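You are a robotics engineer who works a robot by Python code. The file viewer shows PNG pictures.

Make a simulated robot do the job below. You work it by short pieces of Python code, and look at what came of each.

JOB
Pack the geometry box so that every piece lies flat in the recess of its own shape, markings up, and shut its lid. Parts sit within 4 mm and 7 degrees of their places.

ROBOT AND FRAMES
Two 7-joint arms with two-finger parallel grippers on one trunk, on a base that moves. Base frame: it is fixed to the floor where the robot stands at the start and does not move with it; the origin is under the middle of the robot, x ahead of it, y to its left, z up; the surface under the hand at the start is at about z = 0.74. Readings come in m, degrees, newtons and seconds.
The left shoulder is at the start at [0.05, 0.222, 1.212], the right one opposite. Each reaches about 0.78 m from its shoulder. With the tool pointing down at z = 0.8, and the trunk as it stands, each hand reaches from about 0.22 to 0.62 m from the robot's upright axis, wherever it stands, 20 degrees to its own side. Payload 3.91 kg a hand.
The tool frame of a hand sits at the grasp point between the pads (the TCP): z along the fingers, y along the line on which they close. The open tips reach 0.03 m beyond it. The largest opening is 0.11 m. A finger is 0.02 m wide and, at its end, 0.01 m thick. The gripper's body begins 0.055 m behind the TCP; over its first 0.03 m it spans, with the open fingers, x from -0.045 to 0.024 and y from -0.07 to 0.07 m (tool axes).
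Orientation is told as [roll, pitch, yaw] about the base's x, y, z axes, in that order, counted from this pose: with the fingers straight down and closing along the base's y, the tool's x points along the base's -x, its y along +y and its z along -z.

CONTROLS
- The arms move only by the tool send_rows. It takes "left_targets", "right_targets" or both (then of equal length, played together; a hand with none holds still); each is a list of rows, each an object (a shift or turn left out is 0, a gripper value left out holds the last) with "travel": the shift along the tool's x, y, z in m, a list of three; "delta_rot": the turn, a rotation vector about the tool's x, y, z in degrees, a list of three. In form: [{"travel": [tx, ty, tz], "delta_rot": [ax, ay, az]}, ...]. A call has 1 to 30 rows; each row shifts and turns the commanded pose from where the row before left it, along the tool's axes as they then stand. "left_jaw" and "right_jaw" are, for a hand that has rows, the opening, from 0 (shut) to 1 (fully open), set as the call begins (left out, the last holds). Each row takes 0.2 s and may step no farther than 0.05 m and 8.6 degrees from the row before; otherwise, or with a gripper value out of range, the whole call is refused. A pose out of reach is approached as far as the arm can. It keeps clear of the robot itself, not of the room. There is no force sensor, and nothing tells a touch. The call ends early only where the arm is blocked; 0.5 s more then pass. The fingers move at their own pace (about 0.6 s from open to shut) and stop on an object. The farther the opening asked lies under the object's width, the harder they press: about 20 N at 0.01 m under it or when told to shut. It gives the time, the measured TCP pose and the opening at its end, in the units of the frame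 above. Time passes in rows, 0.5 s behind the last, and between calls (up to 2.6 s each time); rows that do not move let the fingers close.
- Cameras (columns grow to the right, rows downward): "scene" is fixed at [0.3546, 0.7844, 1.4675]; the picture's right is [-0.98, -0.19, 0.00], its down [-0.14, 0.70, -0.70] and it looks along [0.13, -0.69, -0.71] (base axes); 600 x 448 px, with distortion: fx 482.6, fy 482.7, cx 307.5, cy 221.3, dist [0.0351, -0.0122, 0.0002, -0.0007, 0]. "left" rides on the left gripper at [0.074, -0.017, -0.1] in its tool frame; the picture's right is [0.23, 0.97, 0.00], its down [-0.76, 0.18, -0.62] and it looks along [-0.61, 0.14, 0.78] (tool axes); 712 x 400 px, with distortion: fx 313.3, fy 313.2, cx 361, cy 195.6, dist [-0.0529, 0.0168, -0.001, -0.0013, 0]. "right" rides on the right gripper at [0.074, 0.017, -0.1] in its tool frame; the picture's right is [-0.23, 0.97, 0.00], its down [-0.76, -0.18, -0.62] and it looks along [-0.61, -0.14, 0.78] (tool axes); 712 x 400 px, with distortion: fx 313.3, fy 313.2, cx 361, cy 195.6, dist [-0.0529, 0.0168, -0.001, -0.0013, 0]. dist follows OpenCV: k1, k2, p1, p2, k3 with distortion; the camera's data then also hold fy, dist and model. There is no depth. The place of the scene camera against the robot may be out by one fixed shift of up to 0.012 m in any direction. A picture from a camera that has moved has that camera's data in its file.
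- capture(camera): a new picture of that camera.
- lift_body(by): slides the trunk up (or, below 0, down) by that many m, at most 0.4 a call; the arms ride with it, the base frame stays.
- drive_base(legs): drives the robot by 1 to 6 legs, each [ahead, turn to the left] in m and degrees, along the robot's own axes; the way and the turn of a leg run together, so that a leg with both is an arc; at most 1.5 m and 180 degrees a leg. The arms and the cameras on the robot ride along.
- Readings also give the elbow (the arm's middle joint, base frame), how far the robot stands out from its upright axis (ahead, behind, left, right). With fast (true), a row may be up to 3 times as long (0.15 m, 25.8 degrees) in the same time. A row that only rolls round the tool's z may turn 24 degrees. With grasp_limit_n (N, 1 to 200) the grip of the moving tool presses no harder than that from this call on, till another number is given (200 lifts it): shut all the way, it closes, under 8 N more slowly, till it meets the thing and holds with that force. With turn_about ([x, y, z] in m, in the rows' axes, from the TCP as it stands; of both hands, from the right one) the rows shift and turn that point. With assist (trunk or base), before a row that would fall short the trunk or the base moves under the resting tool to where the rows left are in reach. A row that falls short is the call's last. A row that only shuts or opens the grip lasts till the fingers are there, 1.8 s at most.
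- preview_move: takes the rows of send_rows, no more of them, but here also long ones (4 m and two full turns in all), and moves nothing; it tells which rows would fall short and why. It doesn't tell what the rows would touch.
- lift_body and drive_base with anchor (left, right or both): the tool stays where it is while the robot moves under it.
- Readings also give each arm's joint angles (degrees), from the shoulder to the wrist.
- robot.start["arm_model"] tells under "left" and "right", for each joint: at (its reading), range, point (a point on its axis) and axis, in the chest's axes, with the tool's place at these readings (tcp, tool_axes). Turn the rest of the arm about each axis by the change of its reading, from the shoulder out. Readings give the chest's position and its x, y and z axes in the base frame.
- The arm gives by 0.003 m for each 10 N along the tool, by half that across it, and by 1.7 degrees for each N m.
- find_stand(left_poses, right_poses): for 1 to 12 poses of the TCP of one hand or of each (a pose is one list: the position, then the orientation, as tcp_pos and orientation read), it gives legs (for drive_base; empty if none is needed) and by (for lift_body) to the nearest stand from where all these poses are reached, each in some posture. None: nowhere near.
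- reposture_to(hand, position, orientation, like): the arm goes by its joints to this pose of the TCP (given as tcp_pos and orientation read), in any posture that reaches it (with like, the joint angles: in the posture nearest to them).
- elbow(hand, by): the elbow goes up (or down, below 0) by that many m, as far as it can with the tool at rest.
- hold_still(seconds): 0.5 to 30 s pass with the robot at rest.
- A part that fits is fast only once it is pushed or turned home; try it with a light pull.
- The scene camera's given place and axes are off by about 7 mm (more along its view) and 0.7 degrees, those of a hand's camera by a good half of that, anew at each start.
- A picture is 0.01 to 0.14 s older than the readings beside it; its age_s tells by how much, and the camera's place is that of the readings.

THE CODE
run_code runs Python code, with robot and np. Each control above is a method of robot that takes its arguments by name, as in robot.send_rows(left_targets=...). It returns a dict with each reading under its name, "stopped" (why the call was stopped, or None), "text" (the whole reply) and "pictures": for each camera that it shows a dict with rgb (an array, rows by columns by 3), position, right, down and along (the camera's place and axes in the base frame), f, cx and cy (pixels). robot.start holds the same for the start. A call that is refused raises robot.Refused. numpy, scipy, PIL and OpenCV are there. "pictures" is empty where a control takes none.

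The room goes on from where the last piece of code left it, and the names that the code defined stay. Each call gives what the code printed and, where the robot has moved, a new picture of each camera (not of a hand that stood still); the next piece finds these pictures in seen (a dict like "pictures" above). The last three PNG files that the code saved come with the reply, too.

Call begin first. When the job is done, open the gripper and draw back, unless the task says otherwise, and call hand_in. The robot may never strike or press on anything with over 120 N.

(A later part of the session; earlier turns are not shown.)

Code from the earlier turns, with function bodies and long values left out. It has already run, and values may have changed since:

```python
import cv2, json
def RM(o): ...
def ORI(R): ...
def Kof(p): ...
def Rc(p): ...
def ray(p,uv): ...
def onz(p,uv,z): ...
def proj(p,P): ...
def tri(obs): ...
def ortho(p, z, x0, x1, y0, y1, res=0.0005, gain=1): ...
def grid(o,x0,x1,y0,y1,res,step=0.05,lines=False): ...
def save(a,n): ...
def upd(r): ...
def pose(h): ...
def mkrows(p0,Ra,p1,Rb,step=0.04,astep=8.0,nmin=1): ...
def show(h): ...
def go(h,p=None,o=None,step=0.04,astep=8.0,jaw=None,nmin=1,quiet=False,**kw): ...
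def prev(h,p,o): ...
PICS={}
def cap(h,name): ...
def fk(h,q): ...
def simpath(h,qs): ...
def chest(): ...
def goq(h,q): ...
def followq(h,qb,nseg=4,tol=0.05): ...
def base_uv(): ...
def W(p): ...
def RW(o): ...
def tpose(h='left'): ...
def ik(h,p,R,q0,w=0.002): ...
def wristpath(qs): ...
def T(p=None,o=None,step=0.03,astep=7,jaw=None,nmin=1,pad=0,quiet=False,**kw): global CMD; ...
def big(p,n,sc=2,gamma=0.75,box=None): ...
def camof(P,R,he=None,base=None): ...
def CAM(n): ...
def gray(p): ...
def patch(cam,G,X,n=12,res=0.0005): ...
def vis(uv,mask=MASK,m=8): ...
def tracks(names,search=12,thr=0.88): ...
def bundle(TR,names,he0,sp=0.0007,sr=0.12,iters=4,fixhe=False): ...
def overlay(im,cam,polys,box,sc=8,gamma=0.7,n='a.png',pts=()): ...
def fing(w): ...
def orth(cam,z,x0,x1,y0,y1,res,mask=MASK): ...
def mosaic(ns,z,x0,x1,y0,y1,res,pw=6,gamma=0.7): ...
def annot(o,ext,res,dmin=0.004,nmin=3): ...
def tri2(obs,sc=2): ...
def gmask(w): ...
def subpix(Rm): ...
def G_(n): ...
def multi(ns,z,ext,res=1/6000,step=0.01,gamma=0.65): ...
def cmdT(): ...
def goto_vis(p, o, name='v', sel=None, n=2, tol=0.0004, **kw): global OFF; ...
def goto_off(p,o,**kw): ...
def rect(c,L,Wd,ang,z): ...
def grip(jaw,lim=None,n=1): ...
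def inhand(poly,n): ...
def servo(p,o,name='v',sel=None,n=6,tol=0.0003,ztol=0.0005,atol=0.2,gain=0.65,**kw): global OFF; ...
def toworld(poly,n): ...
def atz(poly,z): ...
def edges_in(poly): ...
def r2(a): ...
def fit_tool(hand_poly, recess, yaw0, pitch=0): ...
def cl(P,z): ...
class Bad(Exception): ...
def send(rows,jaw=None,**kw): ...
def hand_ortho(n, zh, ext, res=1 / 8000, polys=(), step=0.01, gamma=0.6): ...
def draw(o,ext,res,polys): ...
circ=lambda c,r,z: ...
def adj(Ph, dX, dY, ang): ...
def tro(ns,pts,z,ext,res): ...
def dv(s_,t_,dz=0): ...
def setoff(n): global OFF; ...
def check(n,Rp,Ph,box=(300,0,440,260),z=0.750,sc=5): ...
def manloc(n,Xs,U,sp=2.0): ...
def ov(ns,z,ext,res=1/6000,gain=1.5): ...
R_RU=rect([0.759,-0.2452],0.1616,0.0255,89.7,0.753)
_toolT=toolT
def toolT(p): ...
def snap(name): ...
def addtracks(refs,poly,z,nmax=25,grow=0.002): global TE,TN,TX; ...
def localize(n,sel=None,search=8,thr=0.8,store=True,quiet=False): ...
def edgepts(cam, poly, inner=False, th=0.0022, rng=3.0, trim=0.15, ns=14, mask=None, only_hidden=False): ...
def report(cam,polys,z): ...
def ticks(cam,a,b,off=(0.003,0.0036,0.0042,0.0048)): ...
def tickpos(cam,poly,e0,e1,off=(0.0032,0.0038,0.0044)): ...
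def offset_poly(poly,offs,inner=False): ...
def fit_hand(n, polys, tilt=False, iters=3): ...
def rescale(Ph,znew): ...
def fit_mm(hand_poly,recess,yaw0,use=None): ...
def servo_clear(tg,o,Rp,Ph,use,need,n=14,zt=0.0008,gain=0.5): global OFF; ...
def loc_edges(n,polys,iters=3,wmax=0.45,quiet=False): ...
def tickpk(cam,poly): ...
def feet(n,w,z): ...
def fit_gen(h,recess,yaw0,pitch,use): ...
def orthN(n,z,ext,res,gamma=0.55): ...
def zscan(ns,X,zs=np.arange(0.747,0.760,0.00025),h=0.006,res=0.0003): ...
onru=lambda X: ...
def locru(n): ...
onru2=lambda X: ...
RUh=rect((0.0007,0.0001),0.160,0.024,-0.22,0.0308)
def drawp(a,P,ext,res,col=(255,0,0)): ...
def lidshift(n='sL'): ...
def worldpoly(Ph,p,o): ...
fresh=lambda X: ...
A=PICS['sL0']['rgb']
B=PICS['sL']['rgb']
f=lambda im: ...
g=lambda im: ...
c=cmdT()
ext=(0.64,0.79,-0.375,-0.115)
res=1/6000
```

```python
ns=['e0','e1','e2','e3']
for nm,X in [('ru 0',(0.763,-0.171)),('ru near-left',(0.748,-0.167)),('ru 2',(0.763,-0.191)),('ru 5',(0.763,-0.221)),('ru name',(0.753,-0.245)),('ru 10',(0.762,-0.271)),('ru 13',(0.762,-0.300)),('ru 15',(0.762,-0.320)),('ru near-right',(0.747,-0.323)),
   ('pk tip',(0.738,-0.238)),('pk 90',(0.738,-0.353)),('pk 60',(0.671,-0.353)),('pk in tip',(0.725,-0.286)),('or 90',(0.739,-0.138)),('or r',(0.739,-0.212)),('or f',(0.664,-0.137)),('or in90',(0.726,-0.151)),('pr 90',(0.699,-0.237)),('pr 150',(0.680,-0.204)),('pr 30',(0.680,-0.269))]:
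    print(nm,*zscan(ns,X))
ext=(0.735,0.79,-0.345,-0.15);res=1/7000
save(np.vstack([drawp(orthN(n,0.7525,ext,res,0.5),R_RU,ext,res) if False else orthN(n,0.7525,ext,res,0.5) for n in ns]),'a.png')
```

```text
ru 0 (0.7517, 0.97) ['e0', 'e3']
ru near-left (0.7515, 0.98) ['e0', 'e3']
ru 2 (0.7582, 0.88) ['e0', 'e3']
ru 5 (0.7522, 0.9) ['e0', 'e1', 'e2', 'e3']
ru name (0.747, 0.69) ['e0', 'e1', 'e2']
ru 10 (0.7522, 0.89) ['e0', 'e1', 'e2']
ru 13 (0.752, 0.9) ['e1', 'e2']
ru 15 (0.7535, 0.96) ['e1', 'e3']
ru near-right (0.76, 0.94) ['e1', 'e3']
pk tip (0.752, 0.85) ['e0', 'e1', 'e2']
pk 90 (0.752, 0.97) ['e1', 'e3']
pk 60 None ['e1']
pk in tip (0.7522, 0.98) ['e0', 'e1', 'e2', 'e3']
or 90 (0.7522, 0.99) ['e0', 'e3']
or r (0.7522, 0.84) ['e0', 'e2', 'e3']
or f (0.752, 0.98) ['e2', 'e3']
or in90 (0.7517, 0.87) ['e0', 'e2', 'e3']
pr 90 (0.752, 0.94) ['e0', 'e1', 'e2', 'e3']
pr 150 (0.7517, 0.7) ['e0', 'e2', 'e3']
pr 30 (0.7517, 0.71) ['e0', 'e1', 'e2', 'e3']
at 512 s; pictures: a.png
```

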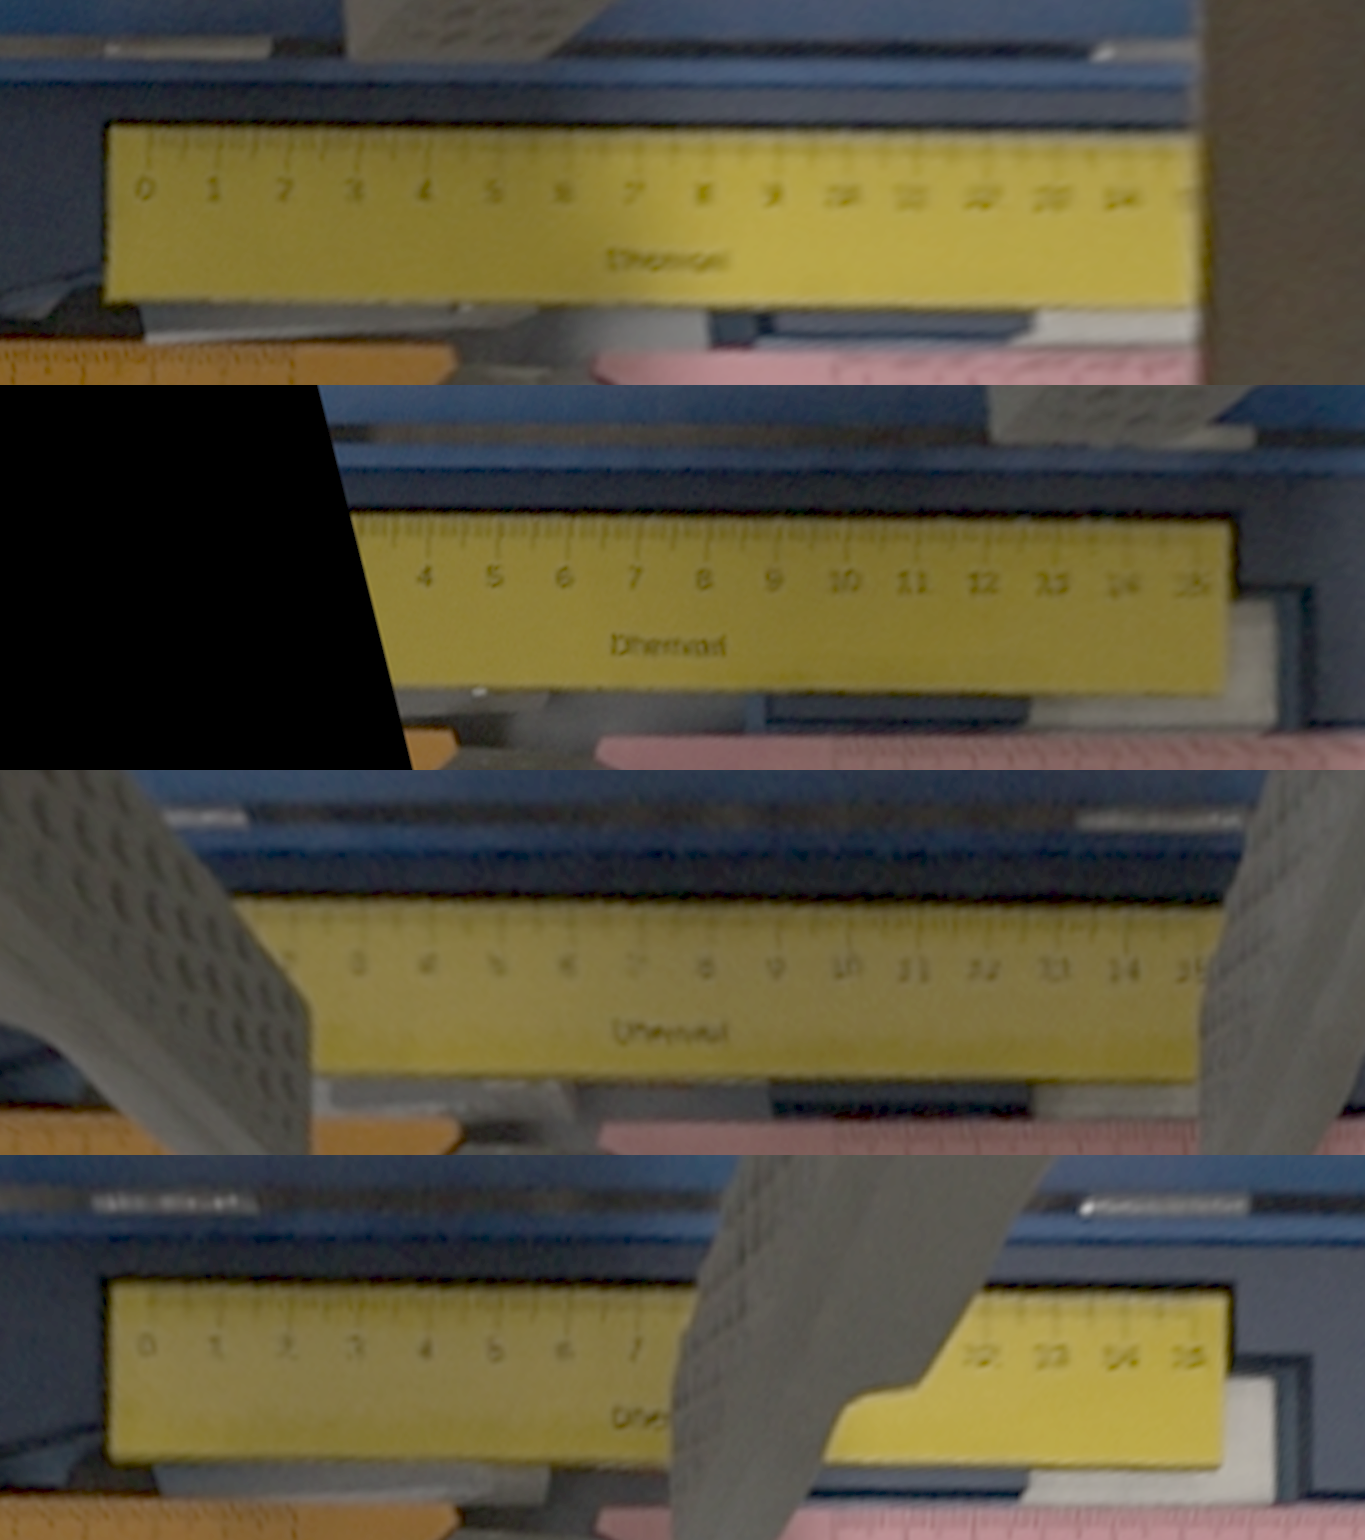

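```python
print({i:j['range'] for i,j in enumerate(robot.start['arm_model']['left']['joints'])} if 'joints' in robot.start['arm_model']['left'] else robot.start['arm_model']['left'])
goto_off([0.70,-0.20,0.86],[0,0,0],quiet=True)
goto_off([0.70,-0.15,0.88],[0,0,-90])
grip(0.075/0.11,30,2)
for p,o_ in [([0.77,-0.16,0.93],[10,0,-90]),([0.77,-0.25,0.93],[10,0,-90]),([0.77,-0.05,0.86],[10,-30,-90]),([0.825,-0.245,0.90],[10,0,-90]),([0.70,-0.245,0.88],[45,0,-90]),([0.63,-0.245,0.785],[55,0,-90]),([0.62,-0.245,0.78],[65,0,-90])]:
    print(p,o_,prev('left',W(p),RW(o_)))
```

```text
{'at': [-35.14, 112.01, 26.89, 112.54, 103.05, -74.04, 32.23], 'range': [[-66.0, 170.0], [-23.0, 147.0], [-147.0, 147.0], [2.0, 144.0], [-164.0, 164.0], [-115.0, 115.0], [-172.0, 172.0]], 'point': [[0.05, 0.1578, 0.0], [0.05, 0.2222, 0.0], [0.0693, 0.305, 0.0274], [0.1336, 0.4948, 0.0878], [0.22, 0.4634, 0.0668], [0.3794, 0.3632, 0.013], [0.3794, 0.3632, -0.042]], 'axis': [[0.0, -1.0, 0.0], [0.8177, 0.0, -0.5756], [-0.2157, -0.9271, -0.3064], [-0.1061, 0.3342, -0.9365], [-0.8139, 0.5119, 0.2749], [-0.5326, -0.8464, -0.0006], [-0.0003, -0.0005, 1.0]], 'slides': [False, False, False, False, False, False, False], 'tcp': [0.3795, 0.3633, -0.177], 'tool_axes': [[-1.0, -0.0009, -0.0003], [-0.0009, 1.0, 0.0005], [0.0003, 0.0005, -1.0]]}
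T [ 0.7061 -0.1493  0.8793] [ -0.2   0.1 -90.3] err [ 3.5  1.9 -0.2] [ 0.01  0.12 -0.16] w 0.0898 j [66, 71, -78, 104, 80, -81, -4]
grip w 0.0747 t 516.8
[0.77, -0.16, 0.93] [10, 0, -90] every row is in reach
[0.77, -0.25, 0.93] [10, 0, -90] every row is in reach
[0.77, -0.05, 0.86] [10, -30, -90] every row is in reach
[0.825, -0.245, 0.9] [10, 0, -90] every row is in reach
[0.7, -0.245, 0.88] [45, 0, -90] every row is in reach
[0.63, -0.245, 0.785] [55, 0, -90] every row is in reach
[0.62, -0.245, 0.78] [65, 0, -90] every row is in reach
at 517 s; pictures: scene, left
```

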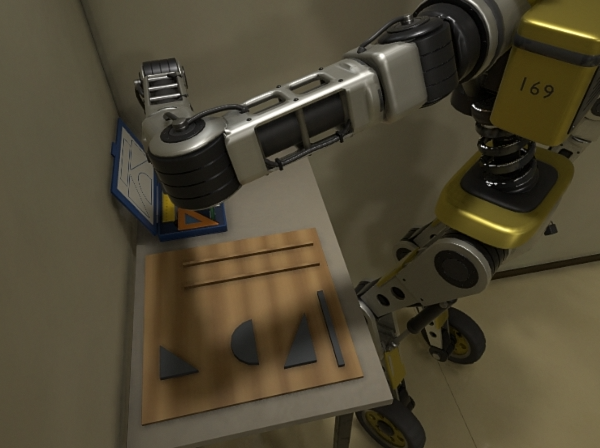

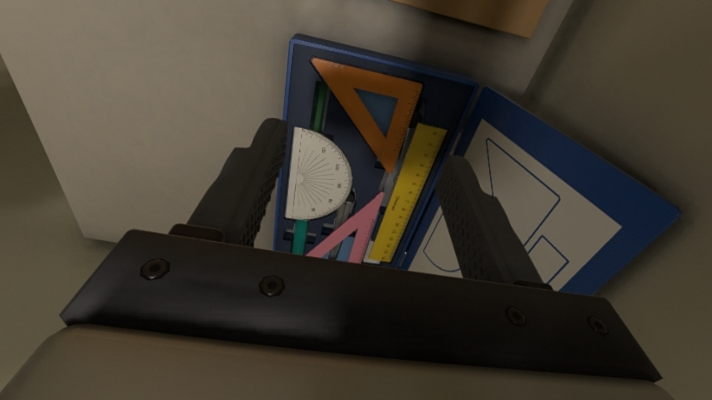

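```python
def look(n,p,o_):
    goto_off(p,o_,pad=2);snap(n);L=localize(n,sel=fresh,search=12,thr=0.7)
    if L is not None:
        PICS[n]['off']=L[0]-_toolT(PICS[n])[0];L2=localize(n,sel=fresh,thr=0.7,quiet=True)
look('l0',[0.745,-0.06,0.86],[10,-30,-90])
look('l1',[0.77,-0.17,0.935],[10,-10,-90])
look('l2',[0.775,-0.245,0.935],[10,0,-90])
g=lambda n:(255*(PICS[n]['rgb']/255.)**0.6).astype(np.uint8)
save(cv2.resize(g('l0'),None,fx=2.5,fy=2.5,interpolation=cv2.INTER_CUBIC),'a.png')
save(cv2.resize(g('l1'),None,fx=2.5,fy=2.5,interpolation=cv2.INTER_CUBIC),'b.png')
save(cv2.resize(g('l2'),None,fx=2.5,fy=2.5,interpolation=cv2.INTER_CUBIC),'c.png')
```

```text
T [ 0.7501 -0.0594  0.8604] [ 10.1 -29.9 -90.2] err [2.5 1.7 0.9] [ 0.01 -0.17 -0.01] w 0.0747 j [56, 100, -88, 112, 88, -27, -25]
loc l0 n 6 med 0.84 tcp [ 0.7454 -0.0582  0.8596] vs cmd mm [ 0.4  1.8 -0.4] rot [ 0.03 -0.    0.02] ori [ 10.1 -29.9 -90.2]
T [ 0.7749 -0.1684  0.9362] [ 10.2  -9.7 -90.1] err [2.3 2.7 1.7] [ 0.21 -0.28  0.07] w 0.0747 j [70, 73, -73, 100, 76, -77, -10]
loc l1 n 36 med 0.28 tcp [ 0.7688 -0.1679  0.9359] vs cmd mm [-1.2  2.1  0.9] rot [ 0.02  0.04 -0.03] ori [ 10.2  -9.7 -90.1]
T [ 0.779  -0.2431  0.9348] [  9.7   0.1 -90.2] err [1.4 3.  0.3] [ 0.01  0.22 -0.06] w 0.0747 j [77, 53, -77, 82, 72, -89, -10]
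loc l2 n 27 med 0.36 tcp [ 0.7743 -0.2434  0.935 ] vs cmd mm [-0.7  1.6 -0. ] rot [ 0.02  0.01 -0.04] ori [  9.7   0.1 -90.2]
at 521 s; pictures: scene, left, a.png, b.png, c.png
```

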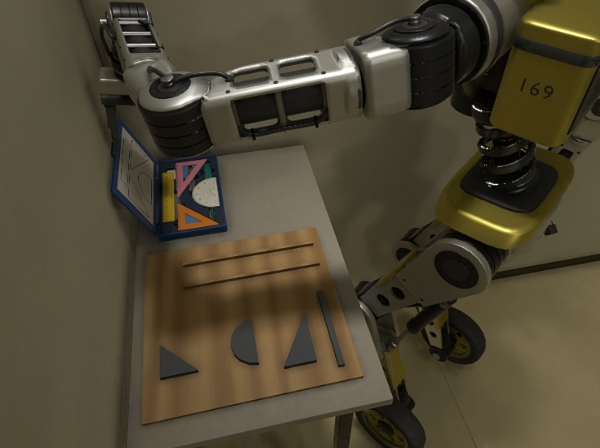

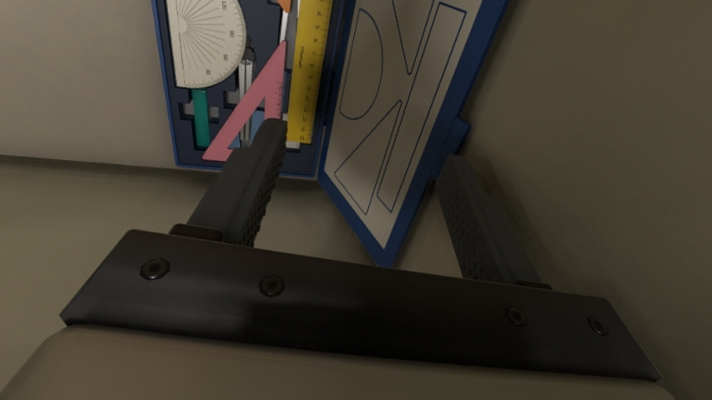

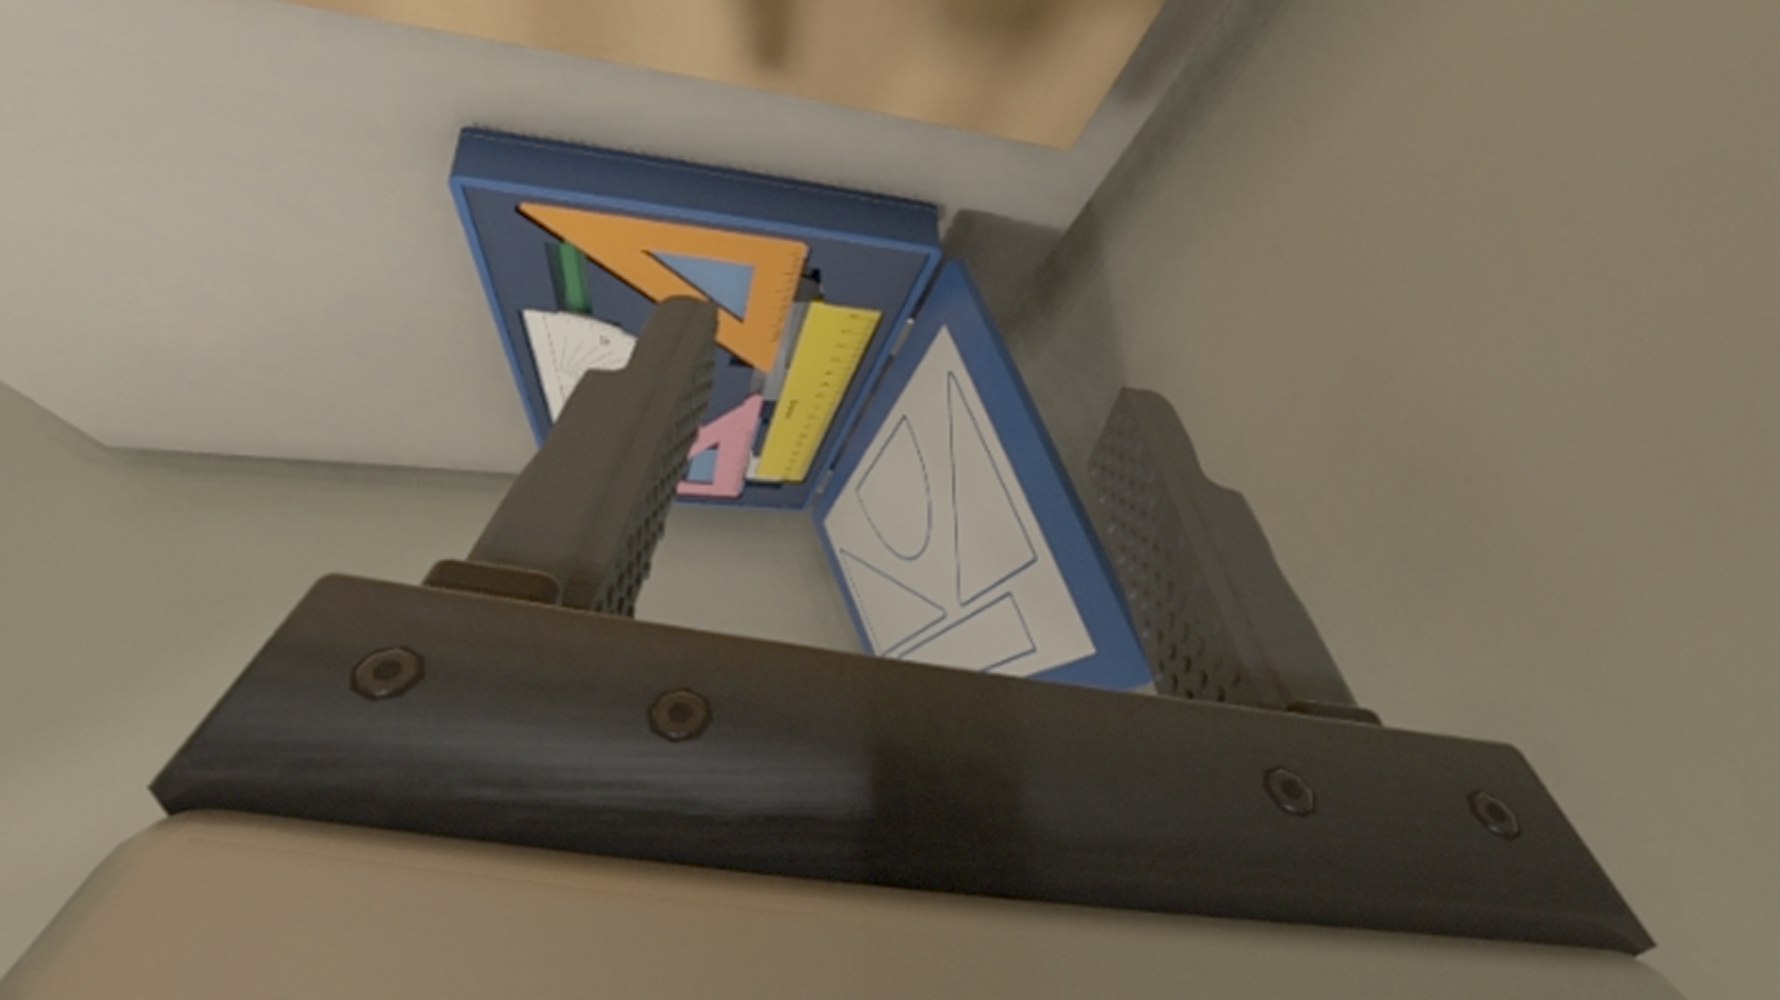

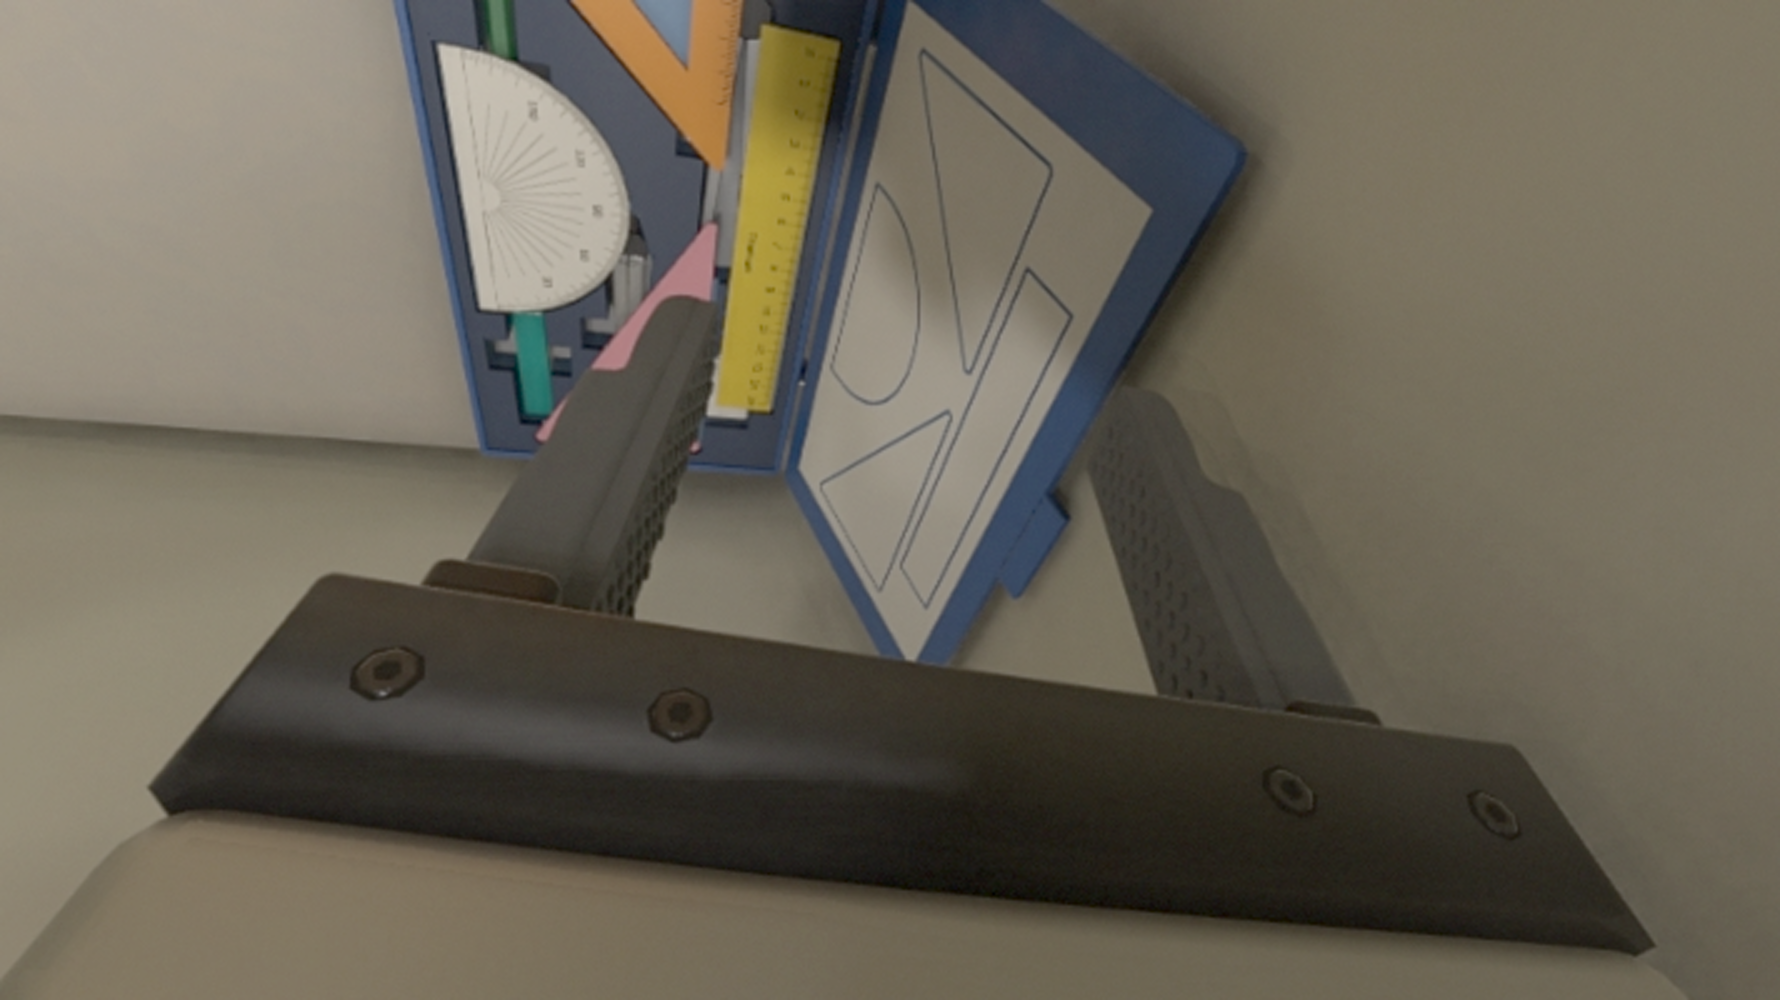

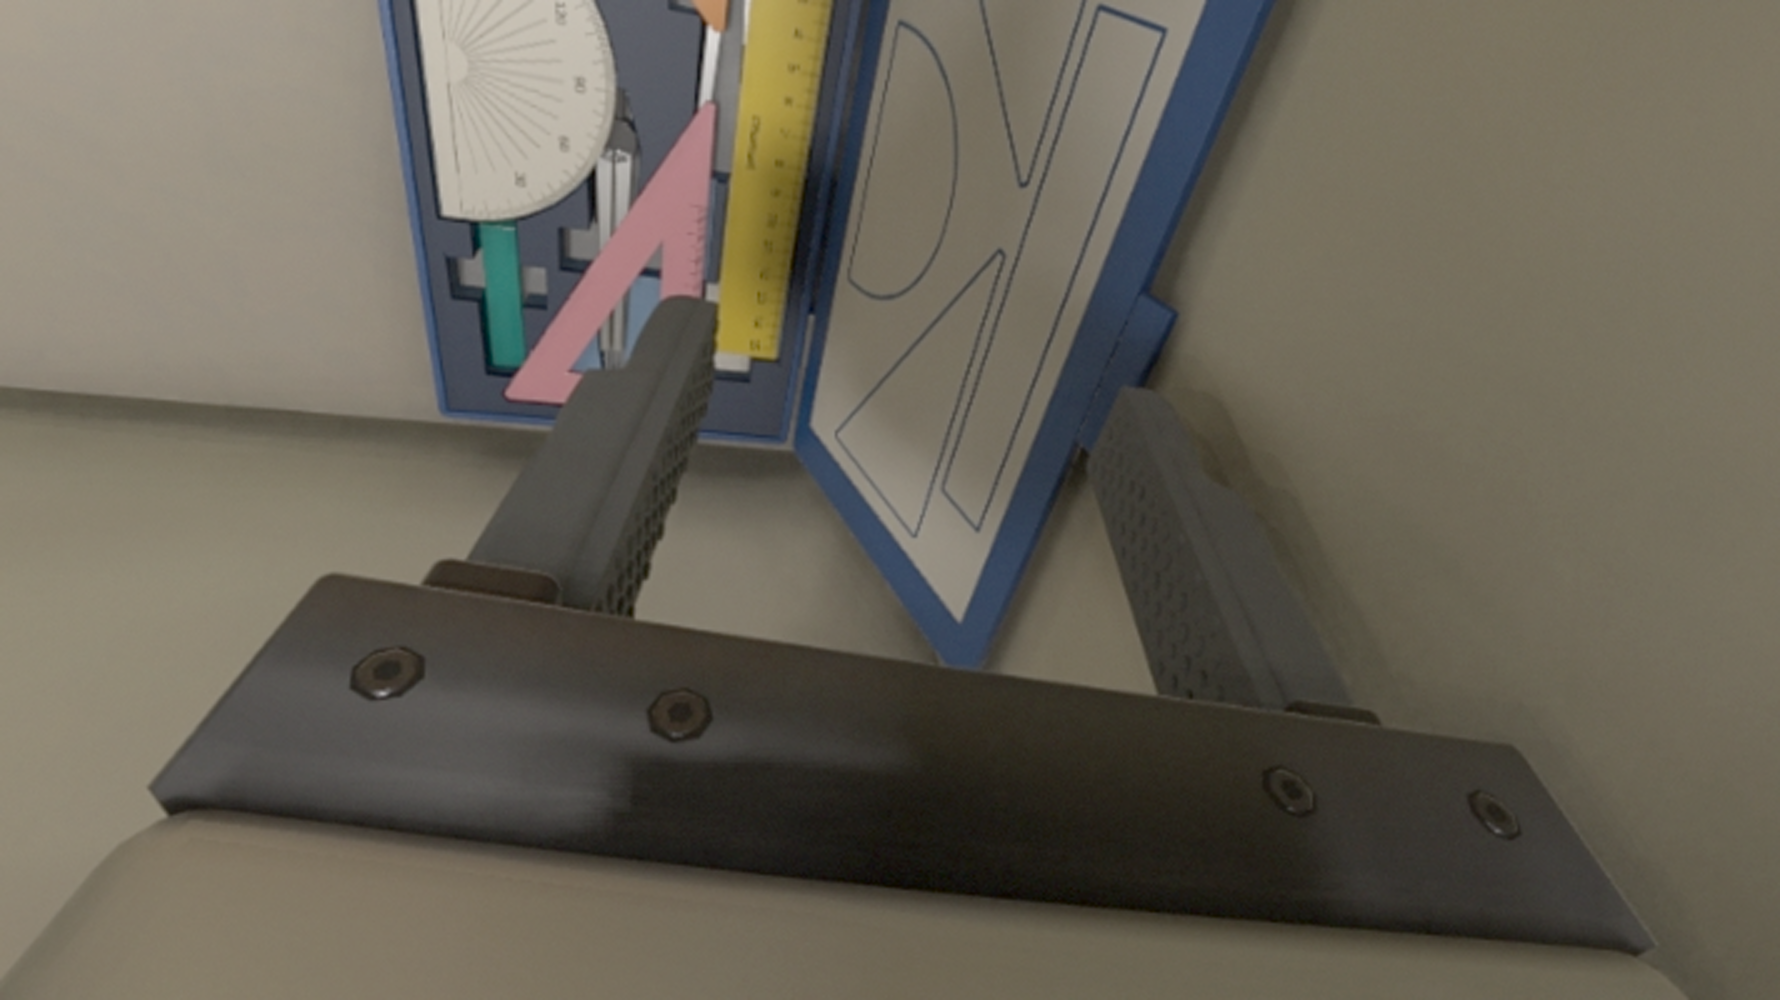

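```python
for nm,obs in [('lid TL',[('l1',(1243,150)),('l0',(1155,683))]),('tab L top',[('l1',(1068,517)),('l2',(1175,315))]),('tab L root',[('l1',(1048,492)),('l2',(1143,292))]),('tab R root',[('l1',(1000,578)),('l2',(1080,445))]),
  ('label TL',[('l1',(1152,210)),('l0',(1096,654))]),('label BR',[('l1',(800,468)),('l2',(810,428)),('l0',(825,520))]),('label TR',[('l2',(962,620)),('l1',(912,662))]),('ruler outline',[('l1',(1072,317)),('l2',(1165,31)),('l0',(1034,650))]),('tri tip',[('l1',(968,374)),('l2',(1024,186)),('l0',(961,604))])]:
    print(nm,*tri2(obs,sc=2.5))
# plane sweep for the wall
def wallview(n,u,v0,v1,z0,z1,res=0.001):
    V,Z=np.meshgrid(np.arange(v1,v0,-res),np.arange(z1,z0,-res));P=np.c_[np.full(V.size,u),V.ravel(),Z.ravel()];cam=CAM(n)
    uv=proj(cam,P).reshape(*V.shape,2).astype(np.float32);g=cv2.cvtColor(cam['rgb'],cv2.COLOR_RGB2GRAY).astype(np.float32)
    D=P-cam['position'];ok=((D@cam['along'])/np.linalg.norm(D,axis=1)>0.5).reshape(V.shape)
    m=cv2.remap(cv2.erode(gmask(PICS[n]['w']),np.ones((25,25))),uv[...,0],uv[...,1],cv2.INTER_NEAREST)>0
    return cv2.remap(g,uv[...,0],uv[...,1],cv2.INTER_LINEAR),m&ok
hp=lambda g:cv2.GaussianBlur(g,(0,0),2)-cv2.GaussianBlur(g,(0,0),10)
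out=[]
for n in ['l0','l1','l2']:
    g=cv2.cvtColor(PICS[n]['rgb'],cv2.COLOR_RGB2GRAY).astype(np.float32);out.append(np.clip(128+hp(g)*60,0,255).astype(np.uint8))
save(np.dstack([np.vstack(out)]*3),'a.png')
```

```text
lid TL [ 0.83   -0.1262  0.8814] 1.0
tab L top [ 0.8358 -0.227   0.889 ] 0.4
tab L root [ 0.8316 -0.2263  0.8808] 0.2
tab R root [ 0.8318 -0.267   0.8818] 0.2
label TL [ 0.8253 -0.1461  0.8705] 0.5
label BR [ 0.7869 -0.3485  0.7649] 0.4
label TR [ 0.8272 -0.3486  0.8666] 0.4
ruler outline [ 0.823  -0.1795  0.8641] 1.1
tri tip [ 0.8141 -0.2204  0.8399] 0.5
at 521 s; pictures: a.png
```

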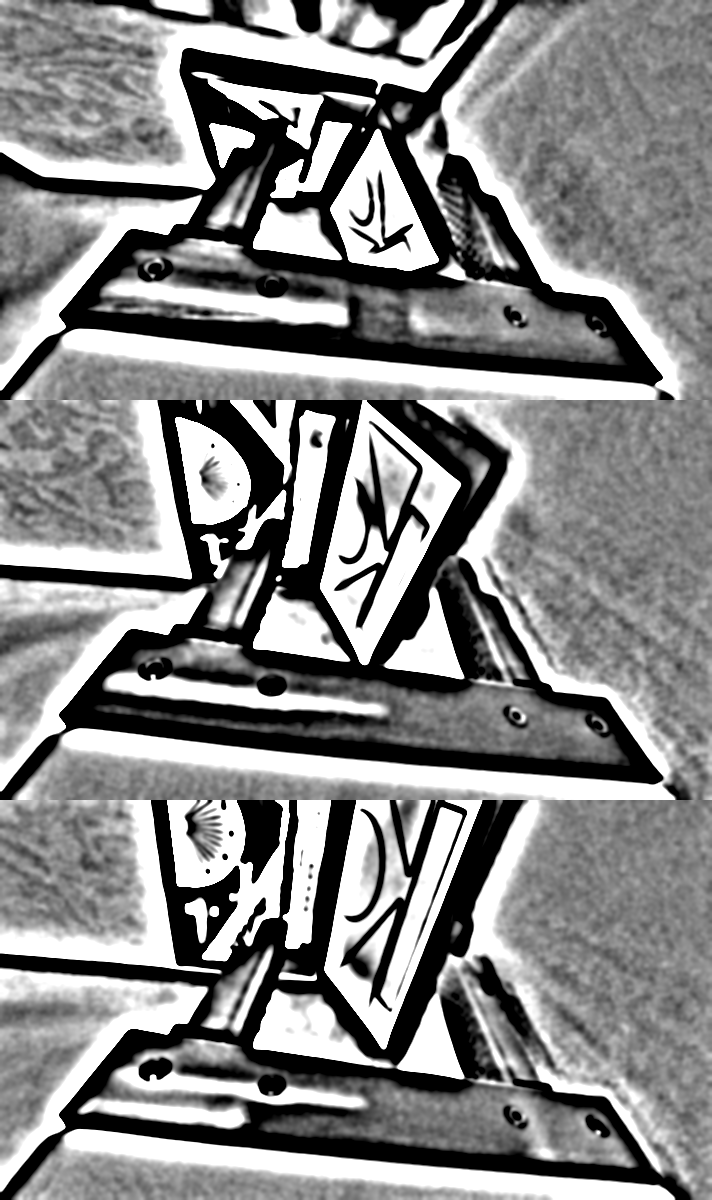

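```python
Xt=np.array([0.8141,-0.2204,0.8399])
LAB=np.array([[0.7869,-0.1445,0.7649],[0.8272,-0.1455,0.8666],[0.8272,-0.3486,0.8666],[0.7869,-0.3485,0.7649],[0.7869,-0.1445,0.7649]])
pts=[Xt,np.array([0.823,-0.1795,0.8641])]
out=[]
for n in ['r0','r1','h4','l2']:
    out.append(overlay(PICS[n]['rgb'],CAM(n),[LAB],(356,0,712,400),sc=1.3 if False else 2,gamma=0.6,n=None,pts=pts))
save(np.vstack([np.hstack(out[:2]),np.hstack(out[2:])]),'a.png')
for u in np.arange(0.83,0.92,0.005):
    sc=[]
    for a,b in [('l1','l2'),('l0','l1'),('l0','l2')]:
        A,ma=wallview(a,u,-0.33,-0.08,0.90,1.03);B,mb=wallview(b,u,-0.33,-0.08,0.90,1.03);m=cv2.erode((ma&mb).astype(np.uint8),np.ones((15,15)))>0
        f=lambda g:cv2.GaussianBlur(g,(0,0),1)-cv2.GaussianBlur(g,(0,0),4)
        sc.append((round(float(np.corrcoef(f(A)[m],f(B)[m])[0,1]),2) if m.sum()>200 else None,int(m.sum())))
    print(round(u,3),sc)
```

```text
code32:18: RuntimeWarning: invalid value encountered in cast
  cv2.polylines(a,[np.round(uv*16).astype(np.int32)],False,cols[k%5],1,cv2.LINE_AA,4)
0.83 [(None, 0), (None, 0), (None, 0)]
0.835 [(None, 0), (None, 0), (None, 0)]
0.84 [(None, 0), (None, 0), (None, 0)]
0.845 [(None, 0), (None, 0), (None, 0)]
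0.85 [(None, 0), (None, 0), (None, 0)]
0.855 [(None, 0), (None, 0), (None, 0)]
0.86 [(None, 22), (None, 0), (None, 0)]
0.865 [(None, 155), (None, 0), (None, 0)]
0.87 [(0.14, 286), (None, 0), (None, 0)]
0.875 [(-0.12, 401), (None, 0), (None, 0)]
0.88 [(-0.04, 503), (None, 0), (None, 0)]
0.885 [(0.16, 580), (None, 0), (None, 0)]
0.89 [(0.14, 644), (None, 0), (None, 0)]
0.895 [(-0.19, 688), (None, 0), (None, 0)]
0.9 [(-0.16, 717), (None, 0), (None, 0)]
0.905 [(0.21, 729), (None, 0), (None, 0)]
0.91 [(-0.01, 726), (None, 0), (None, 0)]
0.915 [(-0.09, 727), (None, 0), (None, 0)]
0.92 [(-0.03, 719), (None, 0), (None, 0)]
at 521 s; pictures: a.png
```

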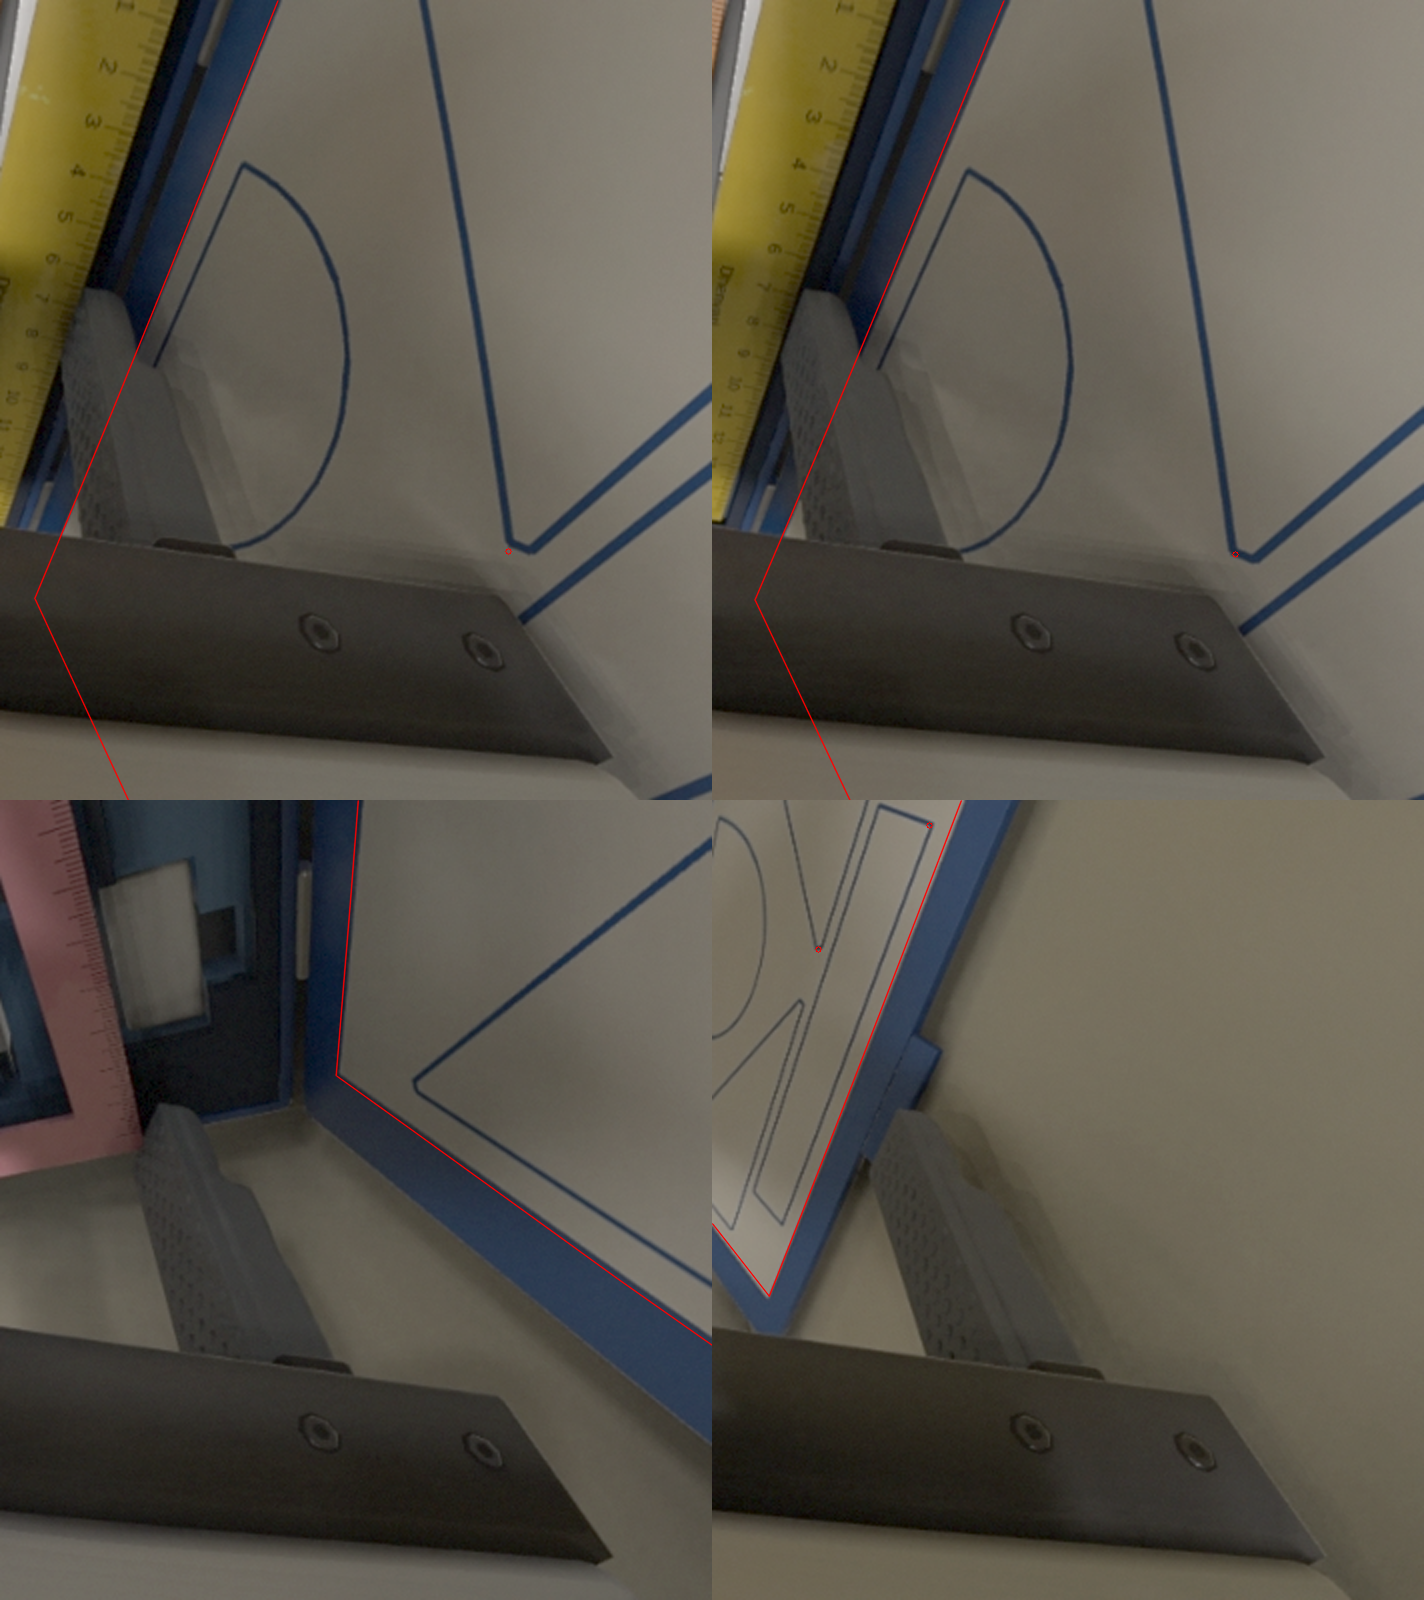

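```python
ext=(0.70,1.05,0.35,1.15);res=1/1000
outs=[]
for n in ['u1','p3','d0','d1','u2']:
    o_=grid(orthN(n,0.0,ext,res,0.5),*ext,res,0.05);cv2.putText(o_,n+' '+str(np.round(CAM(n)['position'],2)),(200,330),0,0.6,(255,255,255),1);outs.append(o_)
save(np.vstack(outs),'a.png')
g=lambda n:(255*(PICS[n]['rgb']/255.)**0.5).astype(np.uint8)
save(np.vstack([np.hstack([g('u1'),g('p3')]),np.hstack([g('d0'),g('d1')]),np.hstack([g('p7'),g('d2')])]),'b.png')
```

```text
at 521 s; pictures: a.png, b.png
```

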